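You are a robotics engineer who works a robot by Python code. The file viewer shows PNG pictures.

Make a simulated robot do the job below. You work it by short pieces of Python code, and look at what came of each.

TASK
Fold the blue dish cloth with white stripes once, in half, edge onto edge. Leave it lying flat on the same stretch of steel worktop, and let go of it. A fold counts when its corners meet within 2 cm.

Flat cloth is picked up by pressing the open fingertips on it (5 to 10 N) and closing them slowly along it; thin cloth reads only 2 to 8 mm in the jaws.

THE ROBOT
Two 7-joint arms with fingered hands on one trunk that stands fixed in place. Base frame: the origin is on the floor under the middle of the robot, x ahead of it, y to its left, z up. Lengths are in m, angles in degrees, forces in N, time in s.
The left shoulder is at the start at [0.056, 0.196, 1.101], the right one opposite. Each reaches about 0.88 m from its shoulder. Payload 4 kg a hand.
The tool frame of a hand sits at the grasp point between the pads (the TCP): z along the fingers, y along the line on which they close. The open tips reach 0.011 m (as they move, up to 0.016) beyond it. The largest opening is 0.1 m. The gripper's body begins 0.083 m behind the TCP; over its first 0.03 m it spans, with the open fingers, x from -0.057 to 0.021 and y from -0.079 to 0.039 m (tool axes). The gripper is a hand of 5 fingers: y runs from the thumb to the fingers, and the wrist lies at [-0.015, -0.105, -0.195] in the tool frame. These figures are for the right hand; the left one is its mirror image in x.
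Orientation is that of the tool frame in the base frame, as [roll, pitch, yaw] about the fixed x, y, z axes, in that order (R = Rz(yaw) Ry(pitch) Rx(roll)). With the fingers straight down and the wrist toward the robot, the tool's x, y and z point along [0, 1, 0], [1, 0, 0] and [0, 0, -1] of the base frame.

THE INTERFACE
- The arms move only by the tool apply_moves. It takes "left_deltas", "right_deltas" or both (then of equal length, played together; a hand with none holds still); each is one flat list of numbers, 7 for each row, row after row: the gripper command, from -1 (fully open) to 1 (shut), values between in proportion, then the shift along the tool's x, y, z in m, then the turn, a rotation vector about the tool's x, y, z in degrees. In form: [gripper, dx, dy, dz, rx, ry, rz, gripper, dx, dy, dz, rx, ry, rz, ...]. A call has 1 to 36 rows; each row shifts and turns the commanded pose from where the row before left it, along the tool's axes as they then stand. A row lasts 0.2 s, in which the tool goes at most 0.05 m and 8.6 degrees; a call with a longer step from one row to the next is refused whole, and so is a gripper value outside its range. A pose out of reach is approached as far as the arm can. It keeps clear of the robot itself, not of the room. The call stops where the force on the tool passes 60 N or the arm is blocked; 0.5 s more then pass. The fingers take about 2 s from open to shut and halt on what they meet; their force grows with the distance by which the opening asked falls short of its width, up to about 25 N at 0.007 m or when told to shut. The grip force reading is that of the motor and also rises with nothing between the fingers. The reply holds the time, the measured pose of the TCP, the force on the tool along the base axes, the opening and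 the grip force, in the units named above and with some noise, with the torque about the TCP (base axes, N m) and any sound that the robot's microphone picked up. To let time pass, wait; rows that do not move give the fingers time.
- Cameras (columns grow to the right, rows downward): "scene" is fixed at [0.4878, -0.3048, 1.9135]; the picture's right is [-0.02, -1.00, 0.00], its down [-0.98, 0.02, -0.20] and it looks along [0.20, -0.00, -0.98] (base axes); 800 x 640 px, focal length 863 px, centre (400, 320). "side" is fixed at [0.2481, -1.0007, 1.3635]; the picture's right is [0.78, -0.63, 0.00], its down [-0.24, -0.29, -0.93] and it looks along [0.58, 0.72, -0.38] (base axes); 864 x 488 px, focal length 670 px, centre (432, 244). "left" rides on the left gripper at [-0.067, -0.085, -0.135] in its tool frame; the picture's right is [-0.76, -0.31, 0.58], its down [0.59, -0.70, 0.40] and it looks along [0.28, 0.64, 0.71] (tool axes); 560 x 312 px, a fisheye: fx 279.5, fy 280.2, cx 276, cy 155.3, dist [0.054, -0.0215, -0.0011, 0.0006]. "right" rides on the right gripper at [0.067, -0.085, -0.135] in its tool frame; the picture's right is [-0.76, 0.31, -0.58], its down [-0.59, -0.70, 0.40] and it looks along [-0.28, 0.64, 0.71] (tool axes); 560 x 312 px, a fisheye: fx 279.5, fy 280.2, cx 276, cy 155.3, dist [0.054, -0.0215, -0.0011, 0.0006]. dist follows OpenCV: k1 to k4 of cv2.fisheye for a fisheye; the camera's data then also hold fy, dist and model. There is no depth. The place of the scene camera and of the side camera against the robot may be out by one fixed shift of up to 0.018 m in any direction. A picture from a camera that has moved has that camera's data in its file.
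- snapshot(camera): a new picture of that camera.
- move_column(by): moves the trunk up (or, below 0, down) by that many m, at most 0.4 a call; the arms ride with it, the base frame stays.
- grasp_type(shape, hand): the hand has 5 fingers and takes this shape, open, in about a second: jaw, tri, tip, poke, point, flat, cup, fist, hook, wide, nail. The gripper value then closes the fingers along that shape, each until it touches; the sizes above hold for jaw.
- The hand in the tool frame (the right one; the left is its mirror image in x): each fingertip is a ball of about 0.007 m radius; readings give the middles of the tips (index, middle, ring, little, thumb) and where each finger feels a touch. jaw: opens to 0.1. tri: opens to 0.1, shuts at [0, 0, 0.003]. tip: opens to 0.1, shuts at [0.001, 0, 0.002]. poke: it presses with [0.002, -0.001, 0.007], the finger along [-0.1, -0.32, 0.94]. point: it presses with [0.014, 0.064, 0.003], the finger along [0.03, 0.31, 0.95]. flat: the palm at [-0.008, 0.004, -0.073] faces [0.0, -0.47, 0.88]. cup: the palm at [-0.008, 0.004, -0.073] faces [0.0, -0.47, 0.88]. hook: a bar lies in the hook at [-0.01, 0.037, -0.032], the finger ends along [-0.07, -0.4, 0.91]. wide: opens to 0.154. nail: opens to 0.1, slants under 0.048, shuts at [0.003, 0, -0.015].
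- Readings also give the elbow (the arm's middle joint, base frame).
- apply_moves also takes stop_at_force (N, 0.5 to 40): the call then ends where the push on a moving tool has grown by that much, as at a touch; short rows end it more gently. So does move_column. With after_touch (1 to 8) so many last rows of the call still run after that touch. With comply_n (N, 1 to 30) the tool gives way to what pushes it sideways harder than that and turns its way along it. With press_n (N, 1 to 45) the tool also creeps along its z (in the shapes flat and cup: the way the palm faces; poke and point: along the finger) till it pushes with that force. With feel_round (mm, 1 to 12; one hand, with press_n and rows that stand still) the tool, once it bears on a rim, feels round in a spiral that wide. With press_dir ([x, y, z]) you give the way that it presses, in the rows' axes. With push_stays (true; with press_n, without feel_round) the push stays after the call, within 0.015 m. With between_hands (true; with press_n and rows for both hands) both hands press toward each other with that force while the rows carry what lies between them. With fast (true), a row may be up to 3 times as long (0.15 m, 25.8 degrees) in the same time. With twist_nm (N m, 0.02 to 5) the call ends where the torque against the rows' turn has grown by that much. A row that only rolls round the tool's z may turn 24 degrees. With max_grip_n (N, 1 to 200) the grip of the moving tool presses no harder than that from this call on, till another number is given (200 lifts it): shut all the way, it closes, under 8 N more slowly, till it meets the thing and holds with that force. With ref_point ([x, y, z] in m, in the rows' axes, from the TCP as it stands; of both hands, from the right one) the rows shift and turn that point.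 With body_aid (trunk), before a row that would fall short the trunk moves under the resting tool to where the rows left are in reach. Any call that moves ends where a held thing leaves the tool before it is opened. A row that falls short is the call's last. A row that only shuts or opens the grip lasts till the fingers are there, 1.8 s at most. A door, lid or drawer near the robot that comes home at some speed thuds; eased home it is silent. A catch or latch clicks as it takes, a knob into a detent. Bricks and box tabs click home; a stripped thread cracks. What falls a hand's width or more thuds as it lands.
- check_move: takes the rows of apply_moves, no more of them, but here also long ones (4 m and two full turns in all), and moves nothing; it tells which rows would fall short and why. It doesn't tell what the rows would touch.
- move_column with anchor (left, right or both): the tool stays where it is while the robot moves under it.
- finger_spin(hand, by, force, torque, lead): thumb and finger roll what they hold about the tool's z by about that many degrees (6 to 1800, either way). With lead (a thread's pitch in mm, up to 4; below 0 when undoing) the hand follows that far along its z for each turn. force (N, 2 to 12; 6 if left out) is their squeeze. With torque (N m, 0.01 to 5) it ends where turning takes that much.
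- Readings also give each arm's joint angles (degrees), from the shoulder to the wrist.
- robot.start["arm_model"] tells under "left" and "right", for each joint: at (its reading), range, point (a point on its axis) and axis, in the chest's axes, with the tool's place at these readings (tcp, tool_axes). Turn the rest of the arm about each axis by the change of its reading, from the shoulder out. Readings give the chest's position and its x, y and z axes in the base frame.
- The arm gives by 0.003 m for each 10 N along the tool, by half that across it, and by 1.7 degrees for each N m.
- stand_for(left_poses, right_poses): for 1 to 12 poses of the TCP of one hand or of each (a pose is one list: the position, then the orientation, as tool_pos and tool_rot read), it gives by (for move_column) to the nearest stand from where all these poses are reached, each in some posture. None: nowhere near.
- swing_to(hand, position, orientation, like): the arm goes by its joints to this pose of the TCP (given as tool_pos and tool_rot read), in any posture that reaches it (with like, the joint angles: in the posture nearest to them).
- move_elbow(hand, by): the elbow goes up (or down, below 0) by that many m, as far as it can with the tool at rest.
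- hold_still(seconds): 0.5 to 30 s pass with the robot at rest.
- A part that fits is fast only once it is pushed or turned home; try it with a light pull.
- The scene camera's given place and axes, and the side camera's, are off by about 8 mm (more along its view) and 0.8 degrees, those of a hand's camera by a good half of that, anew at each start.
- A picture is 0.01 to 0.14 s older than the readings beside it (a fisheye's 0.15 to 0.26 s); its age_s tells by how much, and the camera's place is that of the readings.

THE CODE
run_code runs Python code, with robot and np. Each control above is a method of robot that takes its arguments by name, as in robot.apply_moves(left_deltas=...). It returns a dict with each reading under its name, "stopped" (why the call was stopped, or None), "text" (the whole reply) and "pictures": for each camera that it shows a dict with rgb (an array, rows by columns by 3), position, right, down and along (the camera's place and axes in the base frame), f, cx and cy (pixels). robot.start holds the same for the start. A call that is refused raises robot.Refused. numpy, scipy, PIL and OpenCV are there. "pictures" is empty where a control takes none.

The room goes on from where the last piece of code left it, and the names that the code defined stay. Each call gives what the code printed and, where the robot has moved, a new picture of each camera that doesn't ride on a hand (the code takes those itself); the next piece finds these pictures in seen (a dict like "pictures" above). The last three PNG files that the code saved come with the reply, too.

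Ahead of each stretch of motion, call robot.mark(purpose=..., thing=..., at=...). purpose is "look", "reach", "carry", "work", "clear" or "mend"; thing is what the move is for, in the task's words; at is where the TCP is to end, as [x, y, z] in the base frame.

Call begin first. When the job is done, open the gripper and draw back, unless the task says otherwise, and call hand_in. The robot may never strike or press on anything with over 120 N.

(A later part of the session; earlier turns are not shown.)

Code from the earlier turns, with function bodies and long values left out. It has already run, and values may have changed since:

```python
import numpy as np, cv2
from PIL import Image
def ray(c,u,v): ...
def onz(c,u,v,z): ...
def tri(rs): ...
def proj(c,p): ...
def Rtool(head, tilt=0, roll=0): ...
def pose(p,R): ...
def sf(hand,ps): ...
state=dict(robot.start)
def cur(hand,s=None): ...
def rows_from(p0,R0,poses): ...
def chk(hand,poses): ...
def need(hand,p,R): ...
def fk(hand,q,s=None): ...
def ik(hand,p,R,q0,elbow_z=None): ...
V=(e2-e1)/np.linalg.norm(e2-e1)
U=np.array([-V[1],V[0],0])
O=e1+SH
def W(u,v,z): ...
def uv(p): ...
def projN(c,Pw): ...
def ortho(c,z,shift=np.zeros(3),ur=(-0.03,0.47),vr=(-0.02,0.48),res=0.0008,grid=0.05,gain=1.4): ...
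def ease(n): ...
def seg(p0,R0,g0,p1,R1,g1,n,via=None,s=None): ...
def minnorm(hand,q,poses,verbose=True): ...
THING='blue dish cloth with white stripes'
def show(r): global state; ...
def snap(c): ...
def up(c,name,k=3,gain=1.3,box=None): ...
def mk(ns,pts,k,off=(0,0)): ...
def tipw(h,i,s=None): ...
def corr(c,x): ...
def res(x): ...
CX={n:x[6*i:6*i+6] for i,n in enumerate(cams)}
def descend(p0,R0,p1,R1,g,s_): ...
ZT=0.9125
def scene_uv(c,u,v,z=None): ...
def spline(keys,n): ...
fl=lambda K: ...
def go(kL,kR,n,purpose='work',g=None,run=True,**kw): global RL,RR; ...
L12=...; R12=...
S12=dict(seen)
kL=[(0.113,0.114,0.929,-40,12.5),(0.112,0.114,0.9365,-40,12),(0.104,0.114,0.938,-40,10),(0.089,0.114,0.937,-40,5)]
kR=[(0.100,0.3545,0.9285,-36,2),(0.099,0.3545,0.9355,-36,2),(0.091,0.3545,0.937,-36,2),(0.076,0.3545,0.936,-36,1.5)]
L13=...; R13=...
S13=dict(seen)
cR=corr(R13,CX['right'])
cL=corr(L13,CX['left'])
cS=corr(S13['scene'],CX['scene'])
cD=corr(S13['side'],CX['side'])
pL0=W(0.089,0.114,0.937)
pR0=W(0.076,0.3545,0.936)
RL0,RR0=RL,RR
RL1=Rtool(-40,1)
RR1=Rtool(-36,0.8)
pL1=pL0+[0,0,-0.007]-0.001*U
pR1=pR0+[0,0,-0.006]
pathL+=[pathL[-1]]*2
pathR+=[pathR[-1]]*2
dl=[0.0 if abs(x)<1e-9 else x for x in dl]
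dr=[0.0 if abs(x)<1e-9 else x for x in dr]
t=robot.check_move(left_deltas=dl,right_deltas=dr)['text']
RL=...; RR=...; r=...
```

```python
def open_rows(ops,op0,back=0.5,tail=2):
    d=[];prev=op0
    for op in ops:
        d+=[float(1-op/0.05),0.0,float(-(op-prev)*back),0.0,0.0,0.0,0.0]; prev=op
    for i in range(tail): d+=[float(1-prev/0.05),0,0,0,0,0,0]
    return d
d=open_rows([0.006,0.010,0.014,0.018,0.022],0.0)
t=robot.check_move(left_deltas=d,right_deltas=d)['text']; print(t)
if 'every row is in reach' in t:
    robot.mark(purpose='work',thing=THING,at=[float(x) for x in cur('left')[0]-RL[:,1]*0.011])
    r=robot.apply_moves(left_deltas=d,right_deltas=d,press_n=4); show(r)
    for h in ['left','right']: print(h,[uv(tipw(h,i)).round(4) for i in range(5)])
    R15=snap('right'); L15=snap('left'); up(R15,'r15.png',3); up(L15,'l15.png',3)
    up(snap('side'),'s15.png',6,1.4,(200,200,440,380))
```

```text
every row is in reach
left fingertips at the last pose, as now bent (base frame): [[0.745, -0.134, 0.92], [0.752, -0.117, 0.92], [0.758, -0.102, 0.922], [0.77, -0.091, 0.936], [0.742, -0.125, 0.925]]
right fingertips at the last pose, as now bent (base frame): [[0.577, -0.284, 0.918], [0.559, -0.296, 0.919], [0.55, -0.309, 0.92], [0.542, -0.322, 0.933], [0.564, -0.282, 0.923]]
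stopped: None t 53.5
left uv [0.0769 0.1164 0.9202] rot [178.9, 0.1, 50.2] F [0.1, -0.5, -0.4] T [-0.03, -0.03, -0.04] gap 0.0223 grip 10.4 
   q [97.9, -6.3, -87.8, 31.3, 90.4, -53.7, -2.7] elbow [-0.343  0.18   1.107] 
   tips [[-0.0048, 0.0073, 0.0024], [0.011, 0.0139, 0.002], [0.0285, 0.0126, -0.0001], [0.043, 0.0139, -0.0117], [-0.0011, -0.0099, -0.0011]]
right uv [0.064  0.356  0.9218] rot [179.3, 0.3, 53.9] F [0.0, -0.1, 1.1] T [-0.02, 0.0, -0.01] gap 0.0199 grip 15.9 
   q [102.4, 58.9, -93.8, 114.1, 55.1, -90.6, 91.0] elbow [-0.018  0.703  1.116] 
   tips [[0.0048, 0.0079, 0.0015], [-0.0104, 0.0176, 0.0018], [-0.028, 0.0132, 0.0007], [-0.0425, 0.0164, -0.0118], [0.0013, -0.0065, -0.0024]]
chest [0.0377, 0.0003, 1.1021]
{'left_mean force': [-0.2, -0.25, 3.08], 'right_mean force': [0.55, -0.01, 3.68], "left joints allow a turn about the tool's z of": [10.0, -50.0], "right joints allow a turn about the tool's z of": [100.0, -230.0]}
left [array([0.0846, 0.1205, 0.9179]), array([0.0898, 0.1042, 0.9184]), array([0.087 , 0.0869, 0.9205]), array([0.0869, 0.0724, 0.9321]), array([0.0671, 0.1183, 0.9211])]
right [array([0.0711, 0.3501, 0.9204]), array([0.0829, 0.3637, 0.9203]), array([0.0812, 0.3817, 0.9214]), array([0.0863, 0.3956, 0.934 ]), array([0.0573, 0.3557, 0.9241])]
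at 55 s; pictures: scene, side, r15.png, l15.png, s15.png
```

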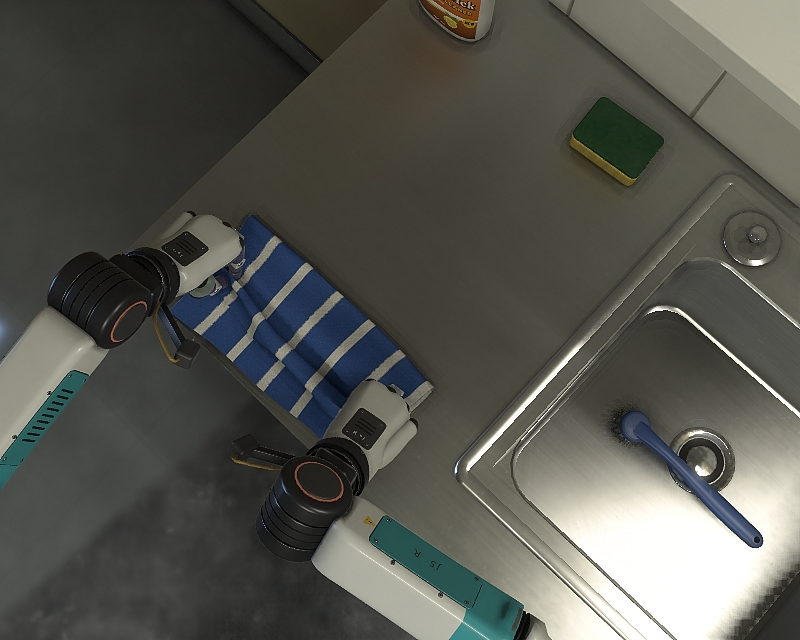

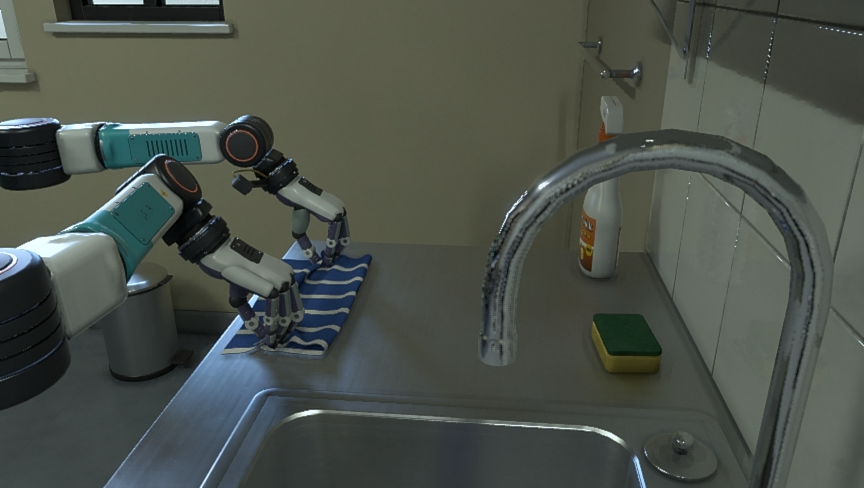

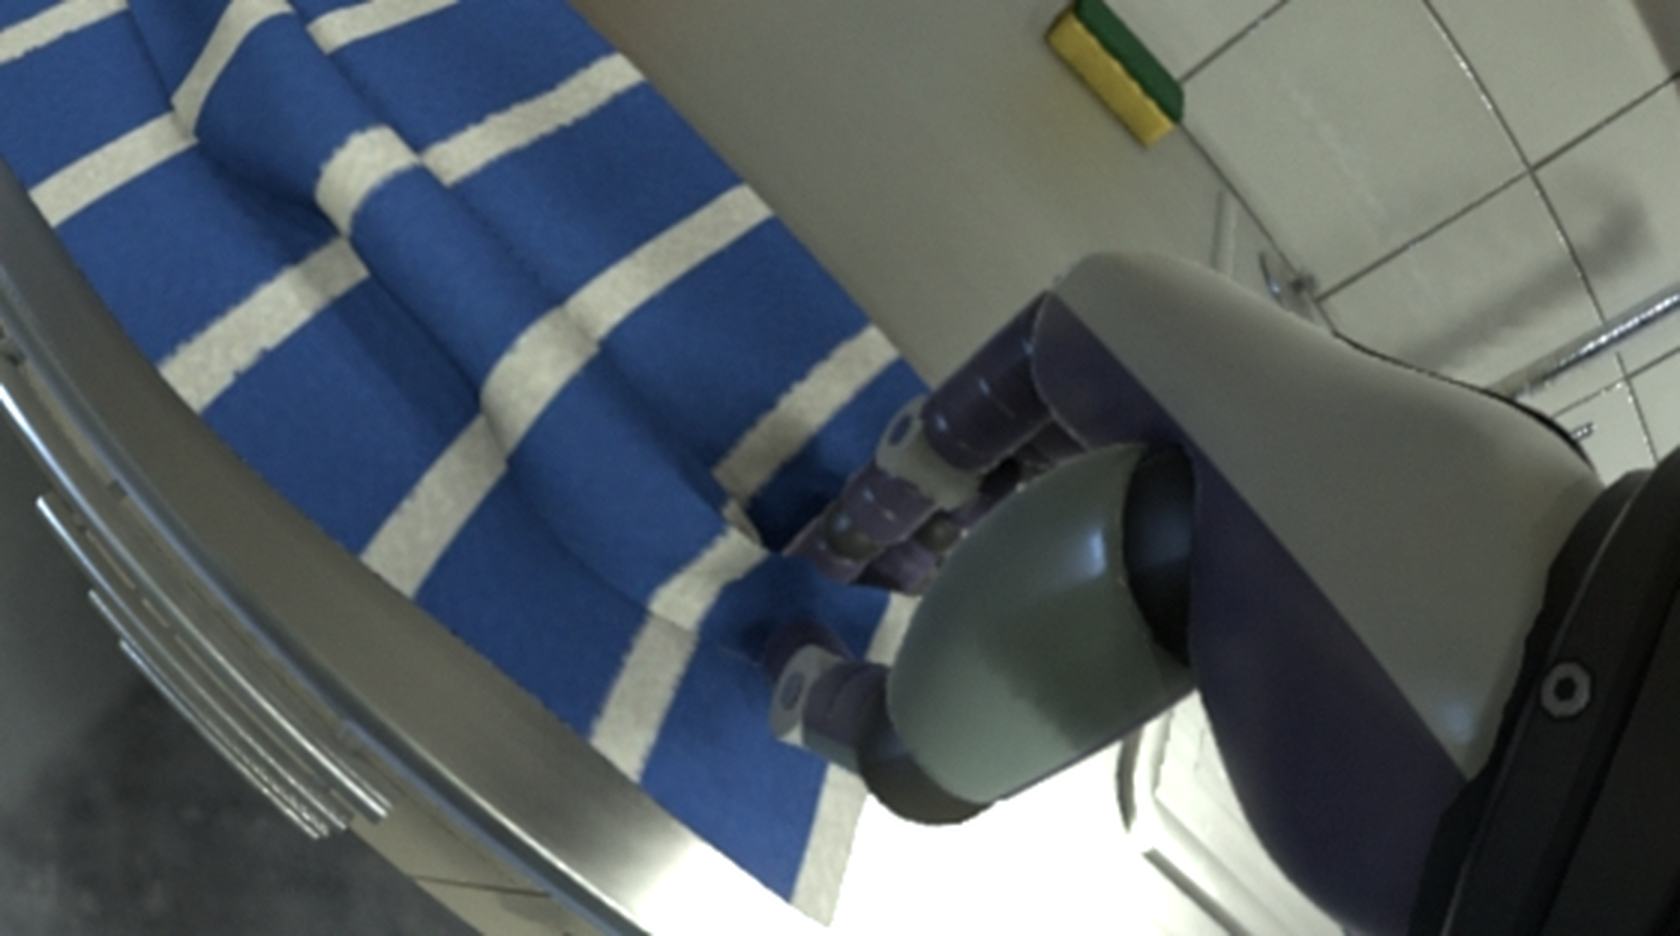

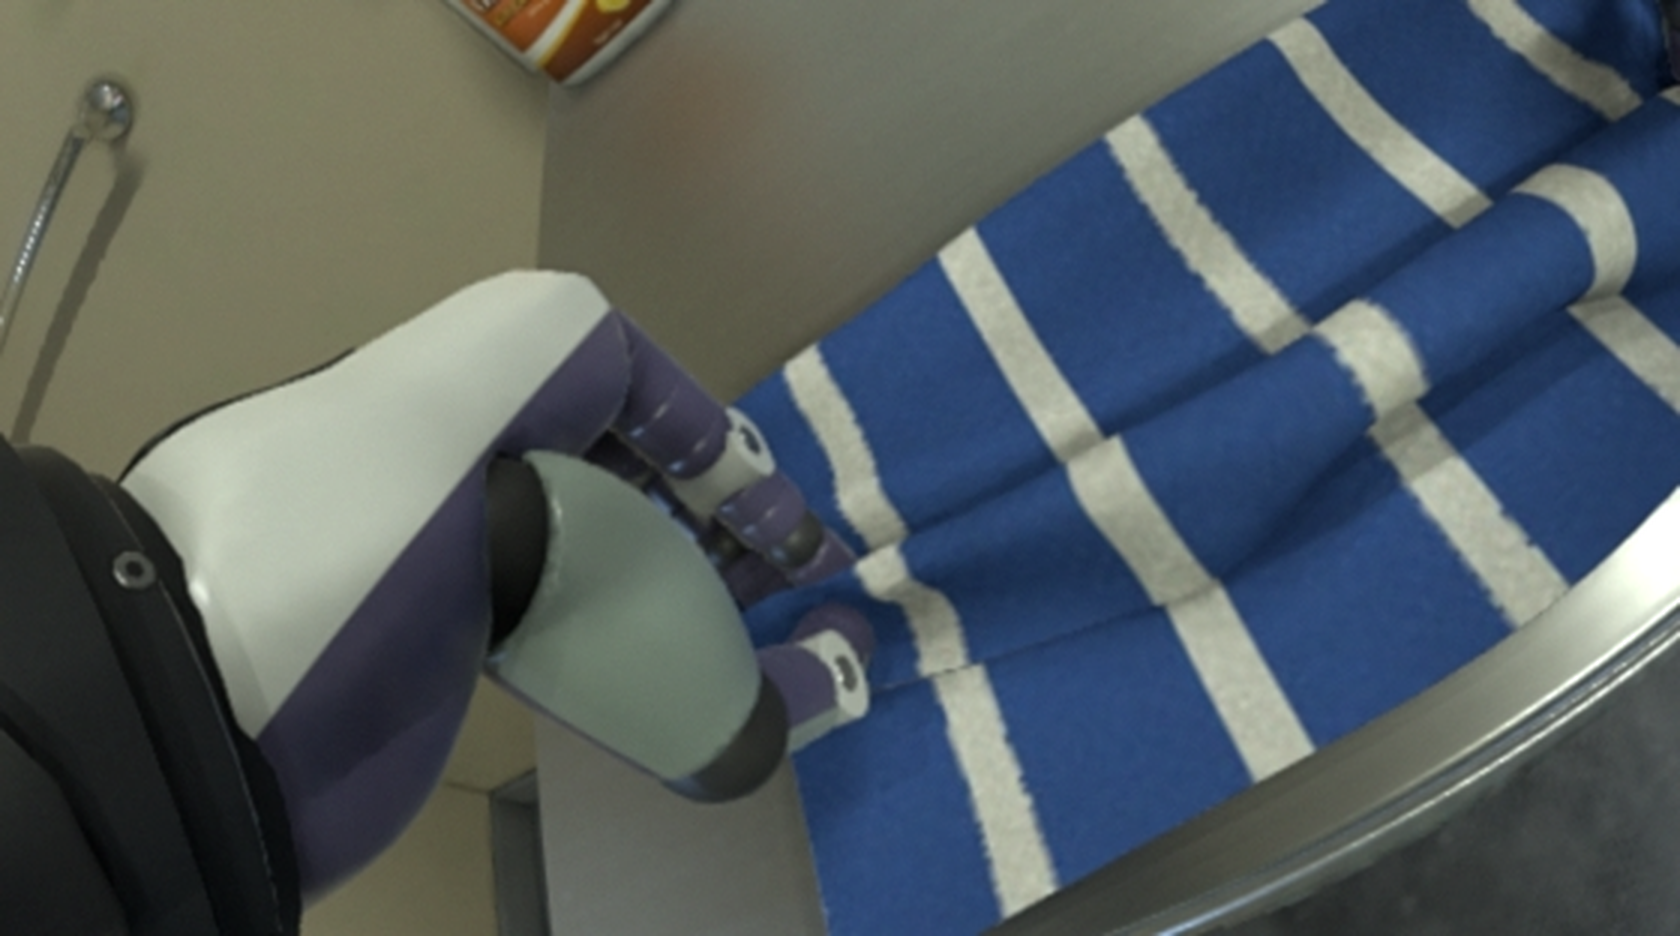

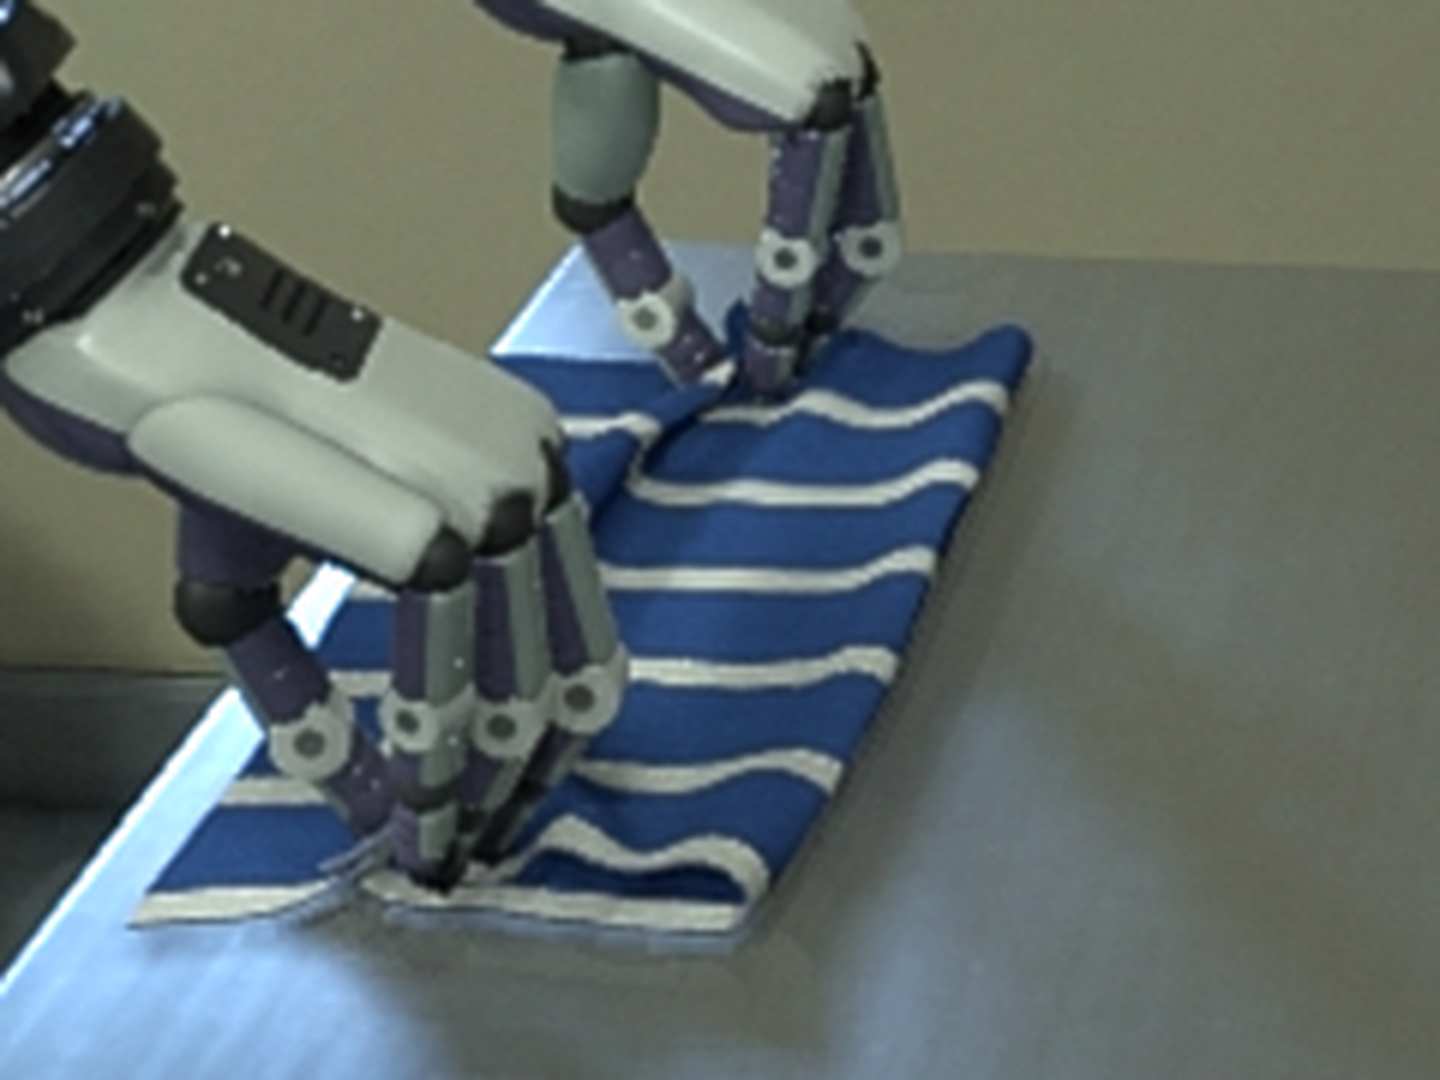

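```python
S15={'scene':snap('scene'),'side':snap('side')}; R15=snap('right'); L15=snap('left')
cR=corr(R15,CX['right']); cL=corr(L15,CX['left']); cS=corr(S15['scene'],CX['scene']); cD=corr(S15['side'],CX['side'])
Image.fromarray(ortho(cS,0.915,ur=(-0.03,0.22),vr=(0.03,0.46),res=0.0003,grid=0.02)).save('o15.png')
a=np.vstack([ortho(cL,0.914,ur=(-0.03,0.2),vr=(0.03,0.46),res=0.0004,grid=0.02),ortho(cR,0.914,ur=(-0.03,0.2),vr=(0.03,0.46),res=0.0004,grid=0.02)])
Image.fromarray(a).save('o15h.png')
up(S15['side'],'s15.png',10,1.6,(210,300,340,370))
```

```text
at 55 s; pictures: o15.png, o15h.png, s15.png
```

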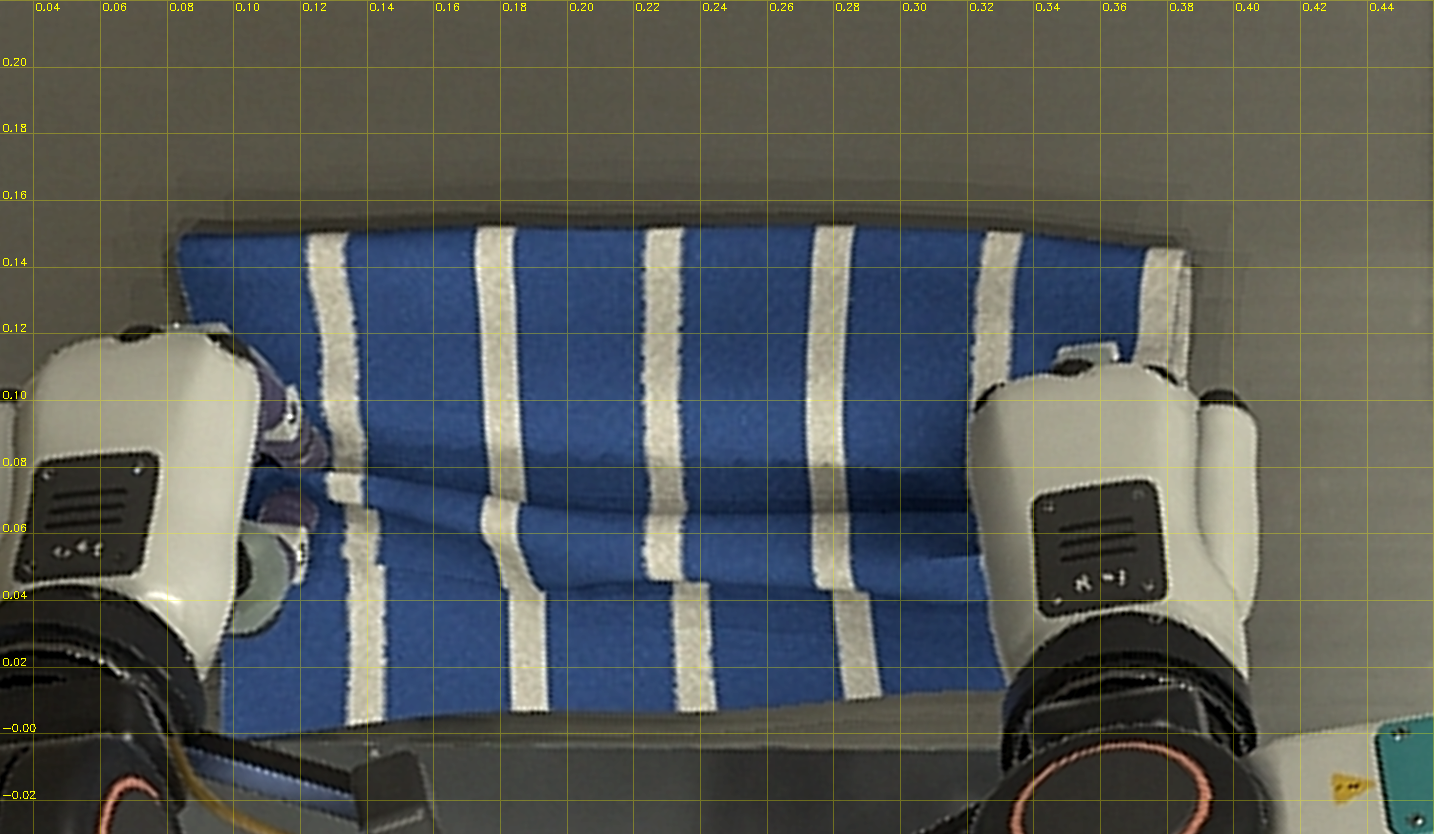

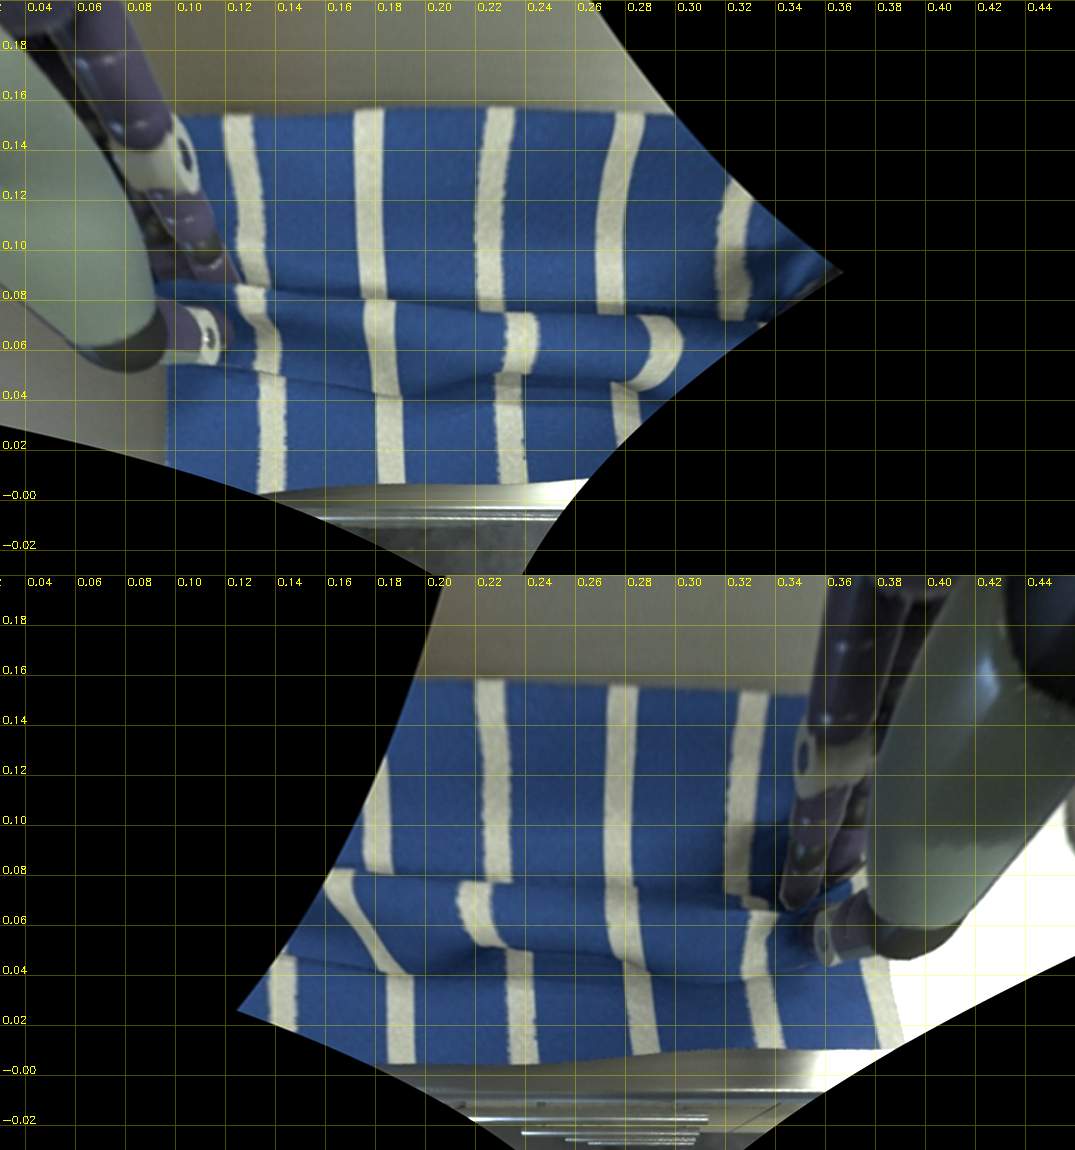

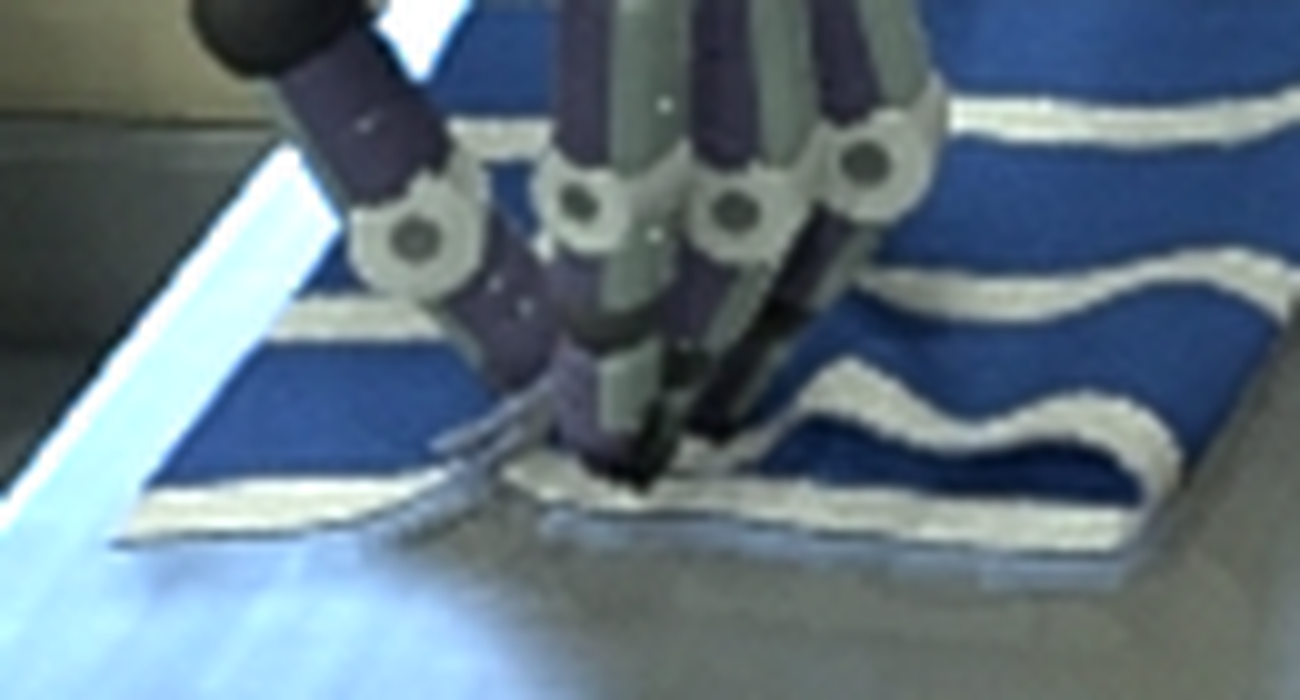

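```python
r=robot.snapshot(camera='side'); print(r['text'])
r=robot.hold_still(seconds=0.5); show(r); print(r['text'])
for h in ['left','right']: print(h,[uv(tipw(h,i)).round(4) for i in range(5)])
```

```text
taken
stopped: None t 55.1
left uv [0.0762 0.1164 0.924 ] rot [178.6, -0.1, 50.1] F [0.8, -0.9, 2.6] T [0.01, -0.04, -0.01] gap 0.0036 grip 0.2 
   q [97.9, -6.3, -87.8, 31.3, 90.4, -53.6, -2.8] elbow [-0.342  0.18   1.11 ] 
   tips [[-0.0061, 0.0056, 0.0016], [0.0107, 0.0084, 0.0041], [0.0282, 0.0021, 0.001], [0.0436, 0.0041, -0.0134], [0.0003, -0.012, 0.0019]]
right uv [0.0649 0.3562 0.9236] rot [179.2, 0.3, 54.0] F [0.6, 0.2, 1.9] T [0.0, -0.03, -0.01] gap 0.0071 grip 0.4 
   q [102.4, 58.8, -93.8, 114.0, 55.1, -90.6, 91.0] elbow [-0.018  0.703  1.116] 
   tips [[0.0059, 0.0073, 0.0023], [-0.0113, 0.0142, 0.0039], [-0.0269, 0.0051, 0.001], [-0.0421, 0.0077, -0.0125], [0.0004, -0.0099, 0.0021]]
chest [0.0372, 0.0004, 1.1023]
{'left_mean force': [0.1, 0.07, 2.48], 'right_mean force': [0.26, -0.6, 2.21]}
t: 55.1
left_tool_pos: [0.738, -0.1217, 0.924]
left_tool_rot: [178.6, -0.1, 50.1]
left_ft_force: [0.8, -0.9, 2.6]
left_mean force: [0.1, 0.07, 2.48]
left_torque: [0.01, -0.04, -0.01]
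left_finger_gap: 0.0036
left_grip_force: 0.2
left_shape: jaw
left_fingertips: [[-0.0061, 0.0056, 0.0016], [0.0107, 0.0084, 0.0041], [0.0282, 0.0021, 0.001], [0.0436, 0.0041, -0.0134], [0.0003, -0.012, 0.0019]]
left_joint angles: [97.9, -6.3, -87.8, 31.3, 90.4, -53.6, -2.8]
left_elbow: [0.396, 0.1268, 1.1097]
right_tool_pos: [0.5615, -0.2845, 0.9236]
right_tool_rot: [179.2, 0.3, 54.0]
right_ft_force: [0.6, 0.2, 1.9]
right_mean force: [0.26, -0.6, 2.21]
right_torque: [0.0, -0.03, -0.01]
right_finger_gap: 0.0071
right_grip_force: 0.4
right_shape: jaw
right_fingertips: [[0.0059, 0.0073, 0.0023], [-0.0113, 0.0142, 0.0039], [-0.0269, 0.0051, 0.001], [-0.0421, 0.0077, -0.0125], [0.0004, -0.0099, 0.0021]]
right_joint angles: [102.4, 58.8, -93.8, 114.0, 55.1, -90.6, 91.0]
right_elbow: [0.2594, -0.4731, 1.1159]
trunk travel left (down, up): [-0.301, 0.446]
chest position: [0.0372, 0.0004, 1.1023]
chest axes: [[0.9925, -0.0001, -0.1225], [0.0001, 1.0, 0.0001], [0.1225, -0.0001, 0.9925]]
left [array([0.0823, 0.122 , 0.9225]), array([0.0837, 0.105 , 0.9201]), array([0.076 , 0.0881, 0.9231]), array([0.0763, 0.0726, 0.9376]), array([0.0642, 0.117 , 0.9218])]
right [array([0.0712, 0.3493, 0.9214]), array([0.0807, 0.3653, 0.92  ]), array([0.074 , 0.3821, 0.9228]), array([0.0786, 0.3966, 0.9364]), array([0.0551, 0.3573, 0.9214])]
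at 55 s; pictures: scene, side
```

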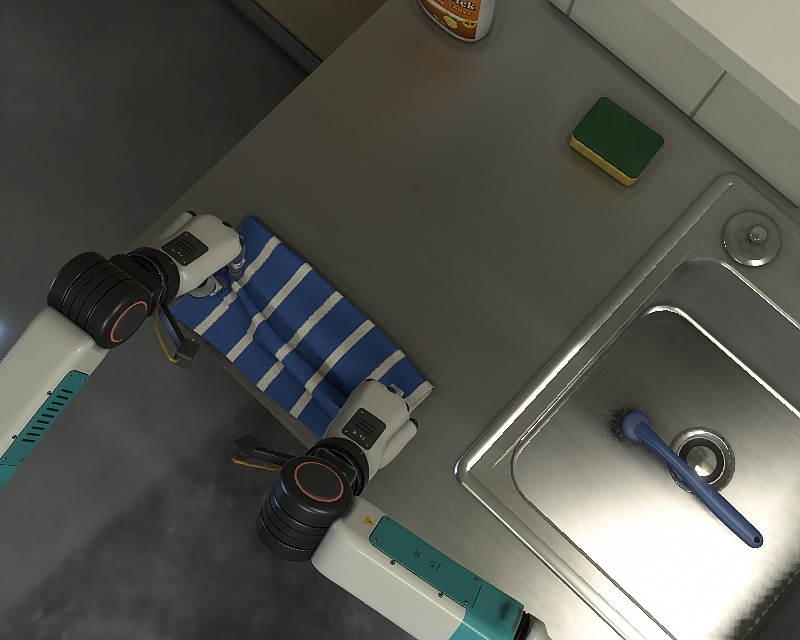

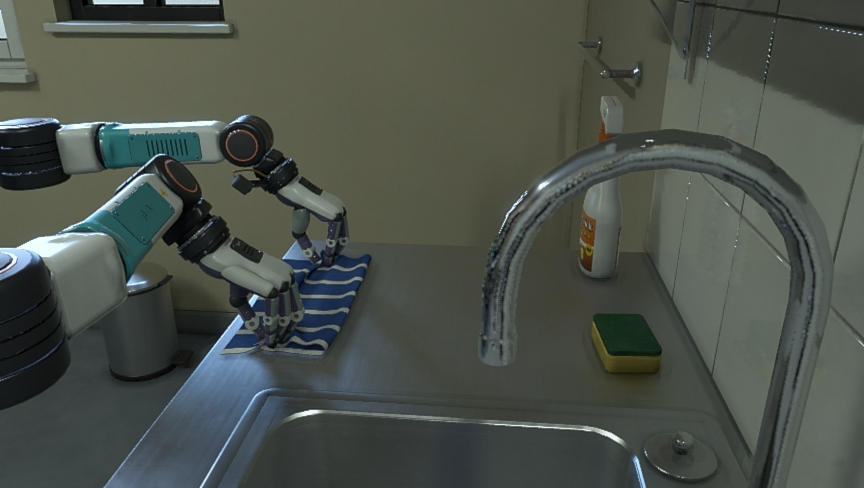

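```python
kL=[(0.0762,0.1164,0.924,-40,1),(0.077,0.1164,0.94,-40,3),(0.085,0.1164,0.962,-40,8)]
kR=[(0.0649,0.3562,0.9236,-36,0.8),(0.066,0.3562,0.94,-36,2),(0.075,0.3562,0.962,-36,5)]
r=go(kL,kR,7,purpose='mend',g=[0.5]*7)
if r:
    R16=snap('right'); L16=snap('left'); up(R16,'r16.png',3); up(L16,'l16.png',3)
    up(snap('side'),'s16.png',6,1.4,(200,200,440,380))
```

```text
every row is in reach
stopped: None t 56.9
left uv [0.0849 0.1147 0.9602] rot [171.7, -0.1, 50.2] F [0.9, 0.1, -0.4] T [0.01, 0.0, -0.01] gap 0.0236 grip 0.1 
   q [99.6, -1.0, -87.1, 41.5, 86.8, -48.6, 3.8] elbow [-0.363  0.15   1.116] 
   tips [[-0.006, 0.0185, 0.0045], [0.0105, 0.0198, 0.0039], [0.0279, 0.0201, 0.0011], [0.0431, 0.024, -0.0108], [0.0006, -0.0201, 0.0019]]
right uv [0.0757 0.3557 0.9597] rot [175.2, 0.0, 54.0] F [-0.3, 0.2, 0.0] T [-0.01, 0.0, 0.01] gap 0.024 grip 0.1 
   q [105.0, 59.2, -91.9, 114.3, 53.9, -92.9, 89.0] elbow [-0.018  0.708  1.126] 
   tips [[0.0068, 0.0208, 0.0046], [-0.0109, 0.0199, 0.0044], [-0.0267, 0.0201, -0.0005], [-0.043, 0.0239, -0.0107], [0.0001, -0.0203, 0.0033]]
chest [0.0375, 0.0006, 1.1022]
{"left joints allow a turn about the tool's z of": [10.0, -60.0], "right joints allow a turn about the tool's z of": [100.0, -230.0]}
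at 57 s; pictures: scene, side, r16.png, l16.png, s16.png
```

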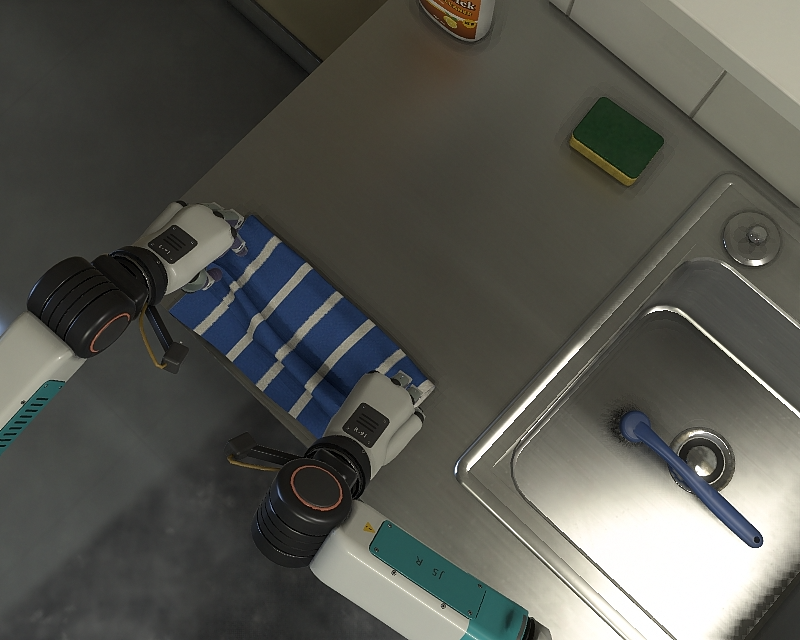

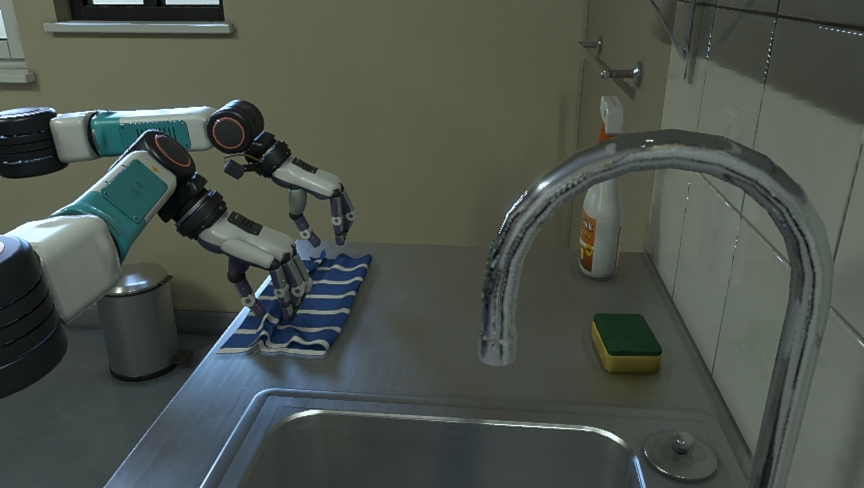

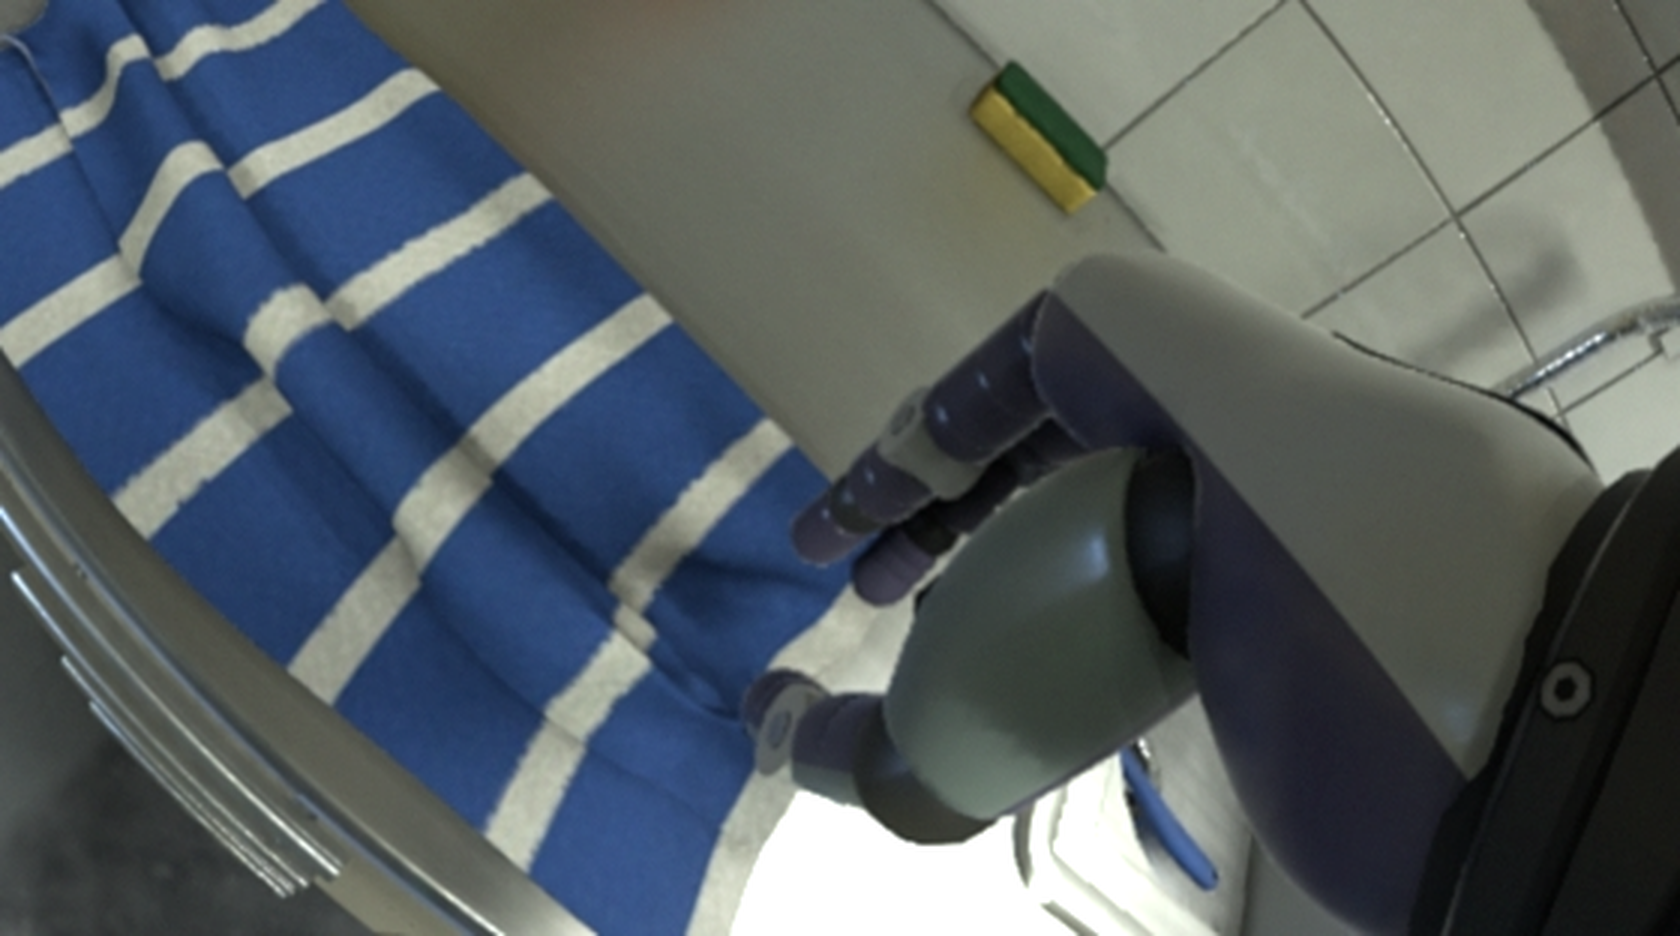

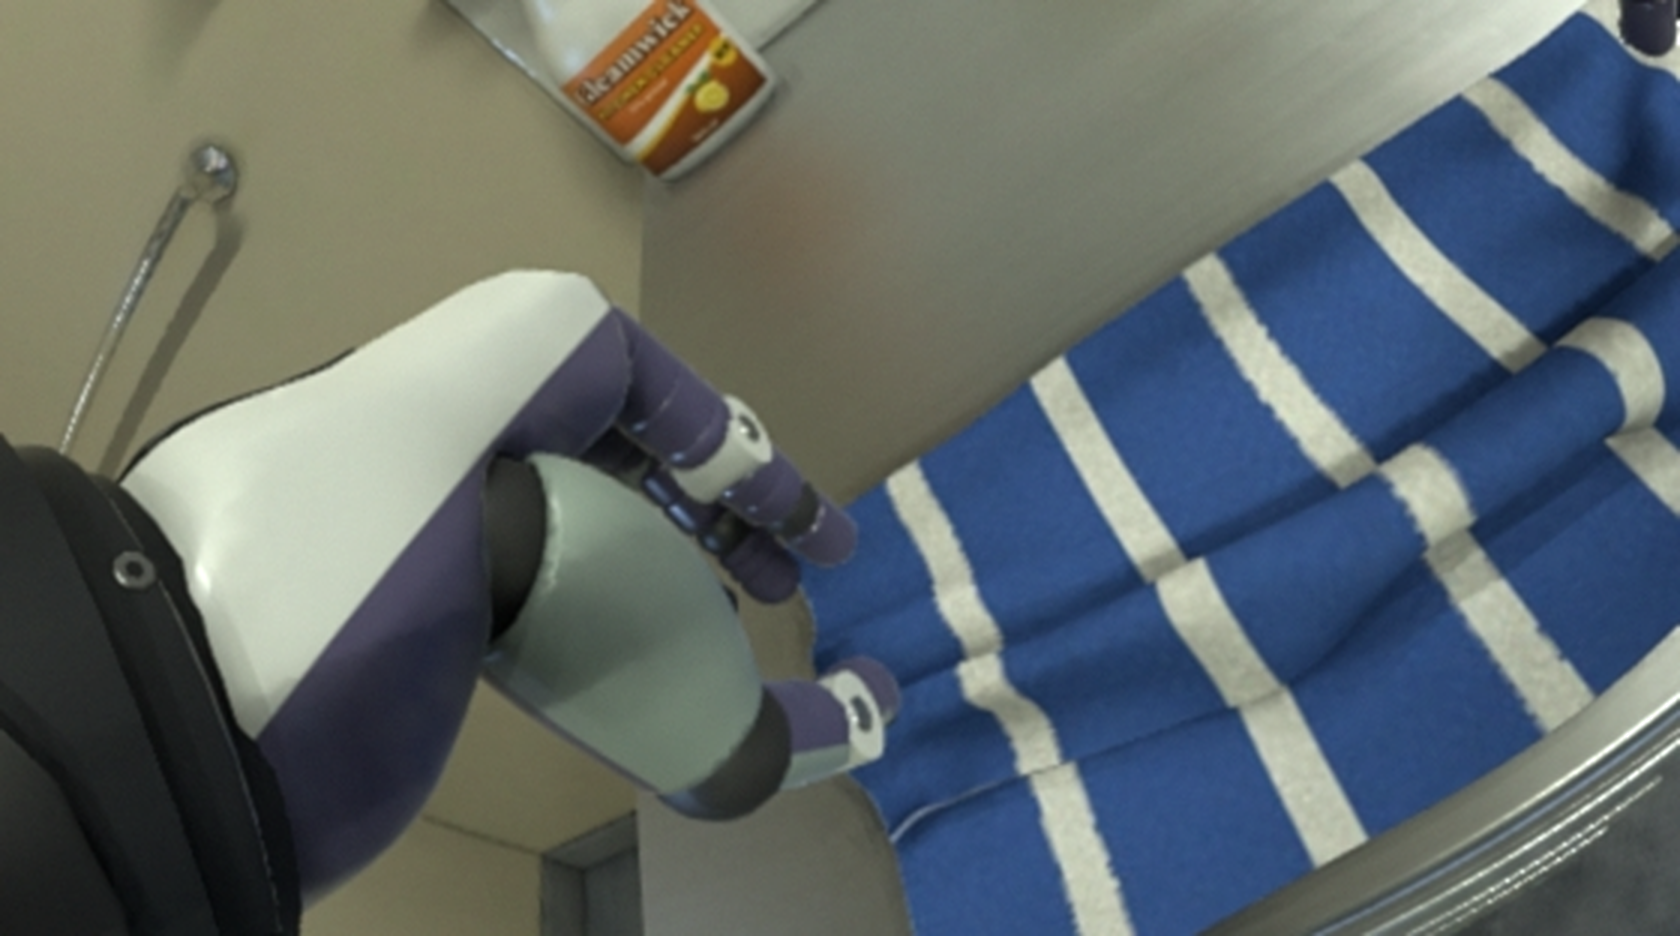

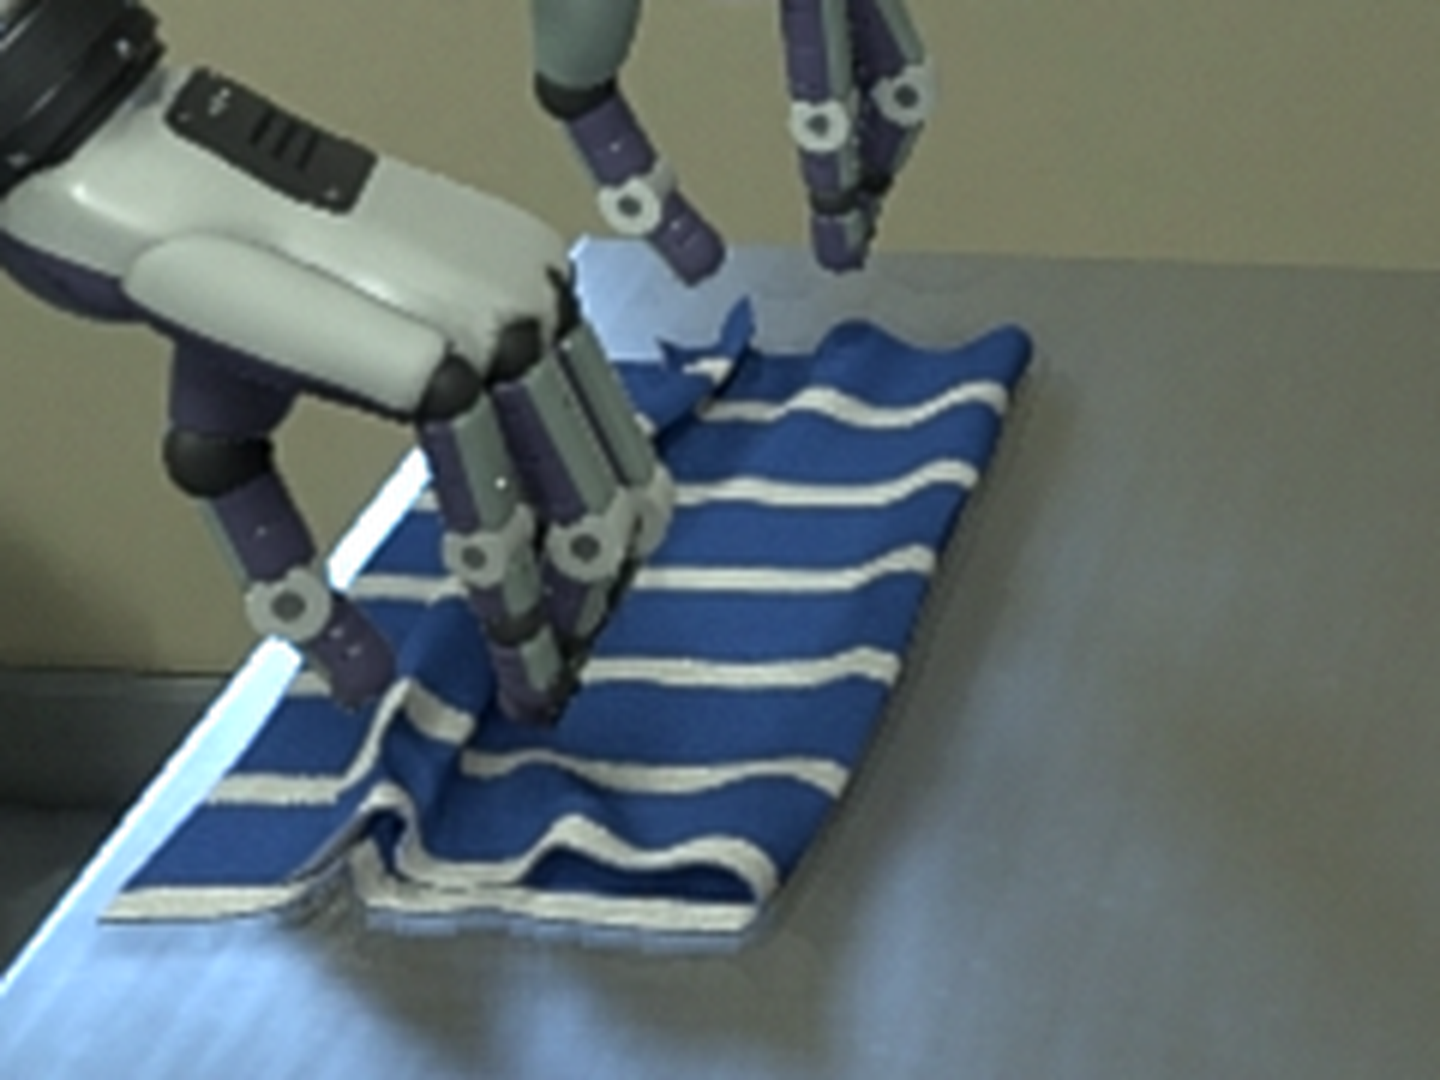

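```python
S16={'scene':snap('scene'),'side':snap('side')}
cR=corr(R16,CX['right']); cL=corr(L16,CX['left']); cS=corr(S16['scene'],CX['scene']); cD=corr(S16['side'],CX['side'])
Image.fromarray(ortho(cS,0.918,ur=(-0.03,0.22),vr=(0.03,0.46),res=0.0003,grid=0.02)).save('o16.png')
print('fold side',uv(onz(cD,200+1033/6,200+348/6,0.918)).round(4),uv(onz(cD,200+775/6,200+892/6,0.92)).round(4))
print('C',uv(onz(cD,200+100/6,200+922/6,ZT)).round(4))
# profile of the right side edge, on the plane v = 0.386
def onv(c,u_,v_,v0):
    o,d=ray(c,u_,v_); return o+d*((v0-(o-O)@V)/(d@V))
def prof(pts,v0):
    q=np.array([uv(onv(cD,200+a/6,200+b/6,v0)) for a,b in pts]); print(q[:,[0,2]].round(4).tolist()); return np.linalg.norm(np.diff(q,axis=0),axis=1).sum()
print('bottom',prof([(100,922),(200,920),(270,908),(315,875),(352,850),(358,885),(385,910),(500,918),(620,924),(740,930),(765,912),(775,892)],0.388))
print('top',prof([(775,892),(752,872),(700,860),(655,872),(615,862),(570,838),(535,862),(500,884),(440,888),(402,865),(400,830),(380,808),(350,832),(310,868),(288,884)],0.384))
up(S16['side'],'s16.png',12,1.6,(210,300,340,370))
```

```text
fold side [0.1505 0.0904 0.918 ] [0.1486 0.3838 0.92  ]
C [0.0077 0.3966 0.9125]
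[[0.0036, 0.9071], [0.0256, 0.9088], [0.0412, 0.9126], [0.0518, 0.9212], [0.0604, 0.9276], [0.0608, 0.9193], [0.0661, 0.9135], [0.0907, 0.913], [0.1163, 0.913], [0.1418, 0.913], [0.1474, 0.9177], [0.1498, 0.9226]]
bottom 0.16714661933836328
[[0.1487, 0.9201], [0.1441, 0.9247], [0.1332, 0.9269], [0.1235, 0.9235], [0.1151, 0.9254], [0.1059, 0.9307], [0.098, 0.9245], [0.09, 0.9188], [0.0769, 0.9171], [0.0692, 0.9222], [0.0696, 0.9306], [0.0658, 0.9356], [0.0588, 0.9295], [0.0492, 0.9204], [0.044, 0.9162]]
top 0.13327881570012642
at 57 s; pictures: o16.png, s16.png
```

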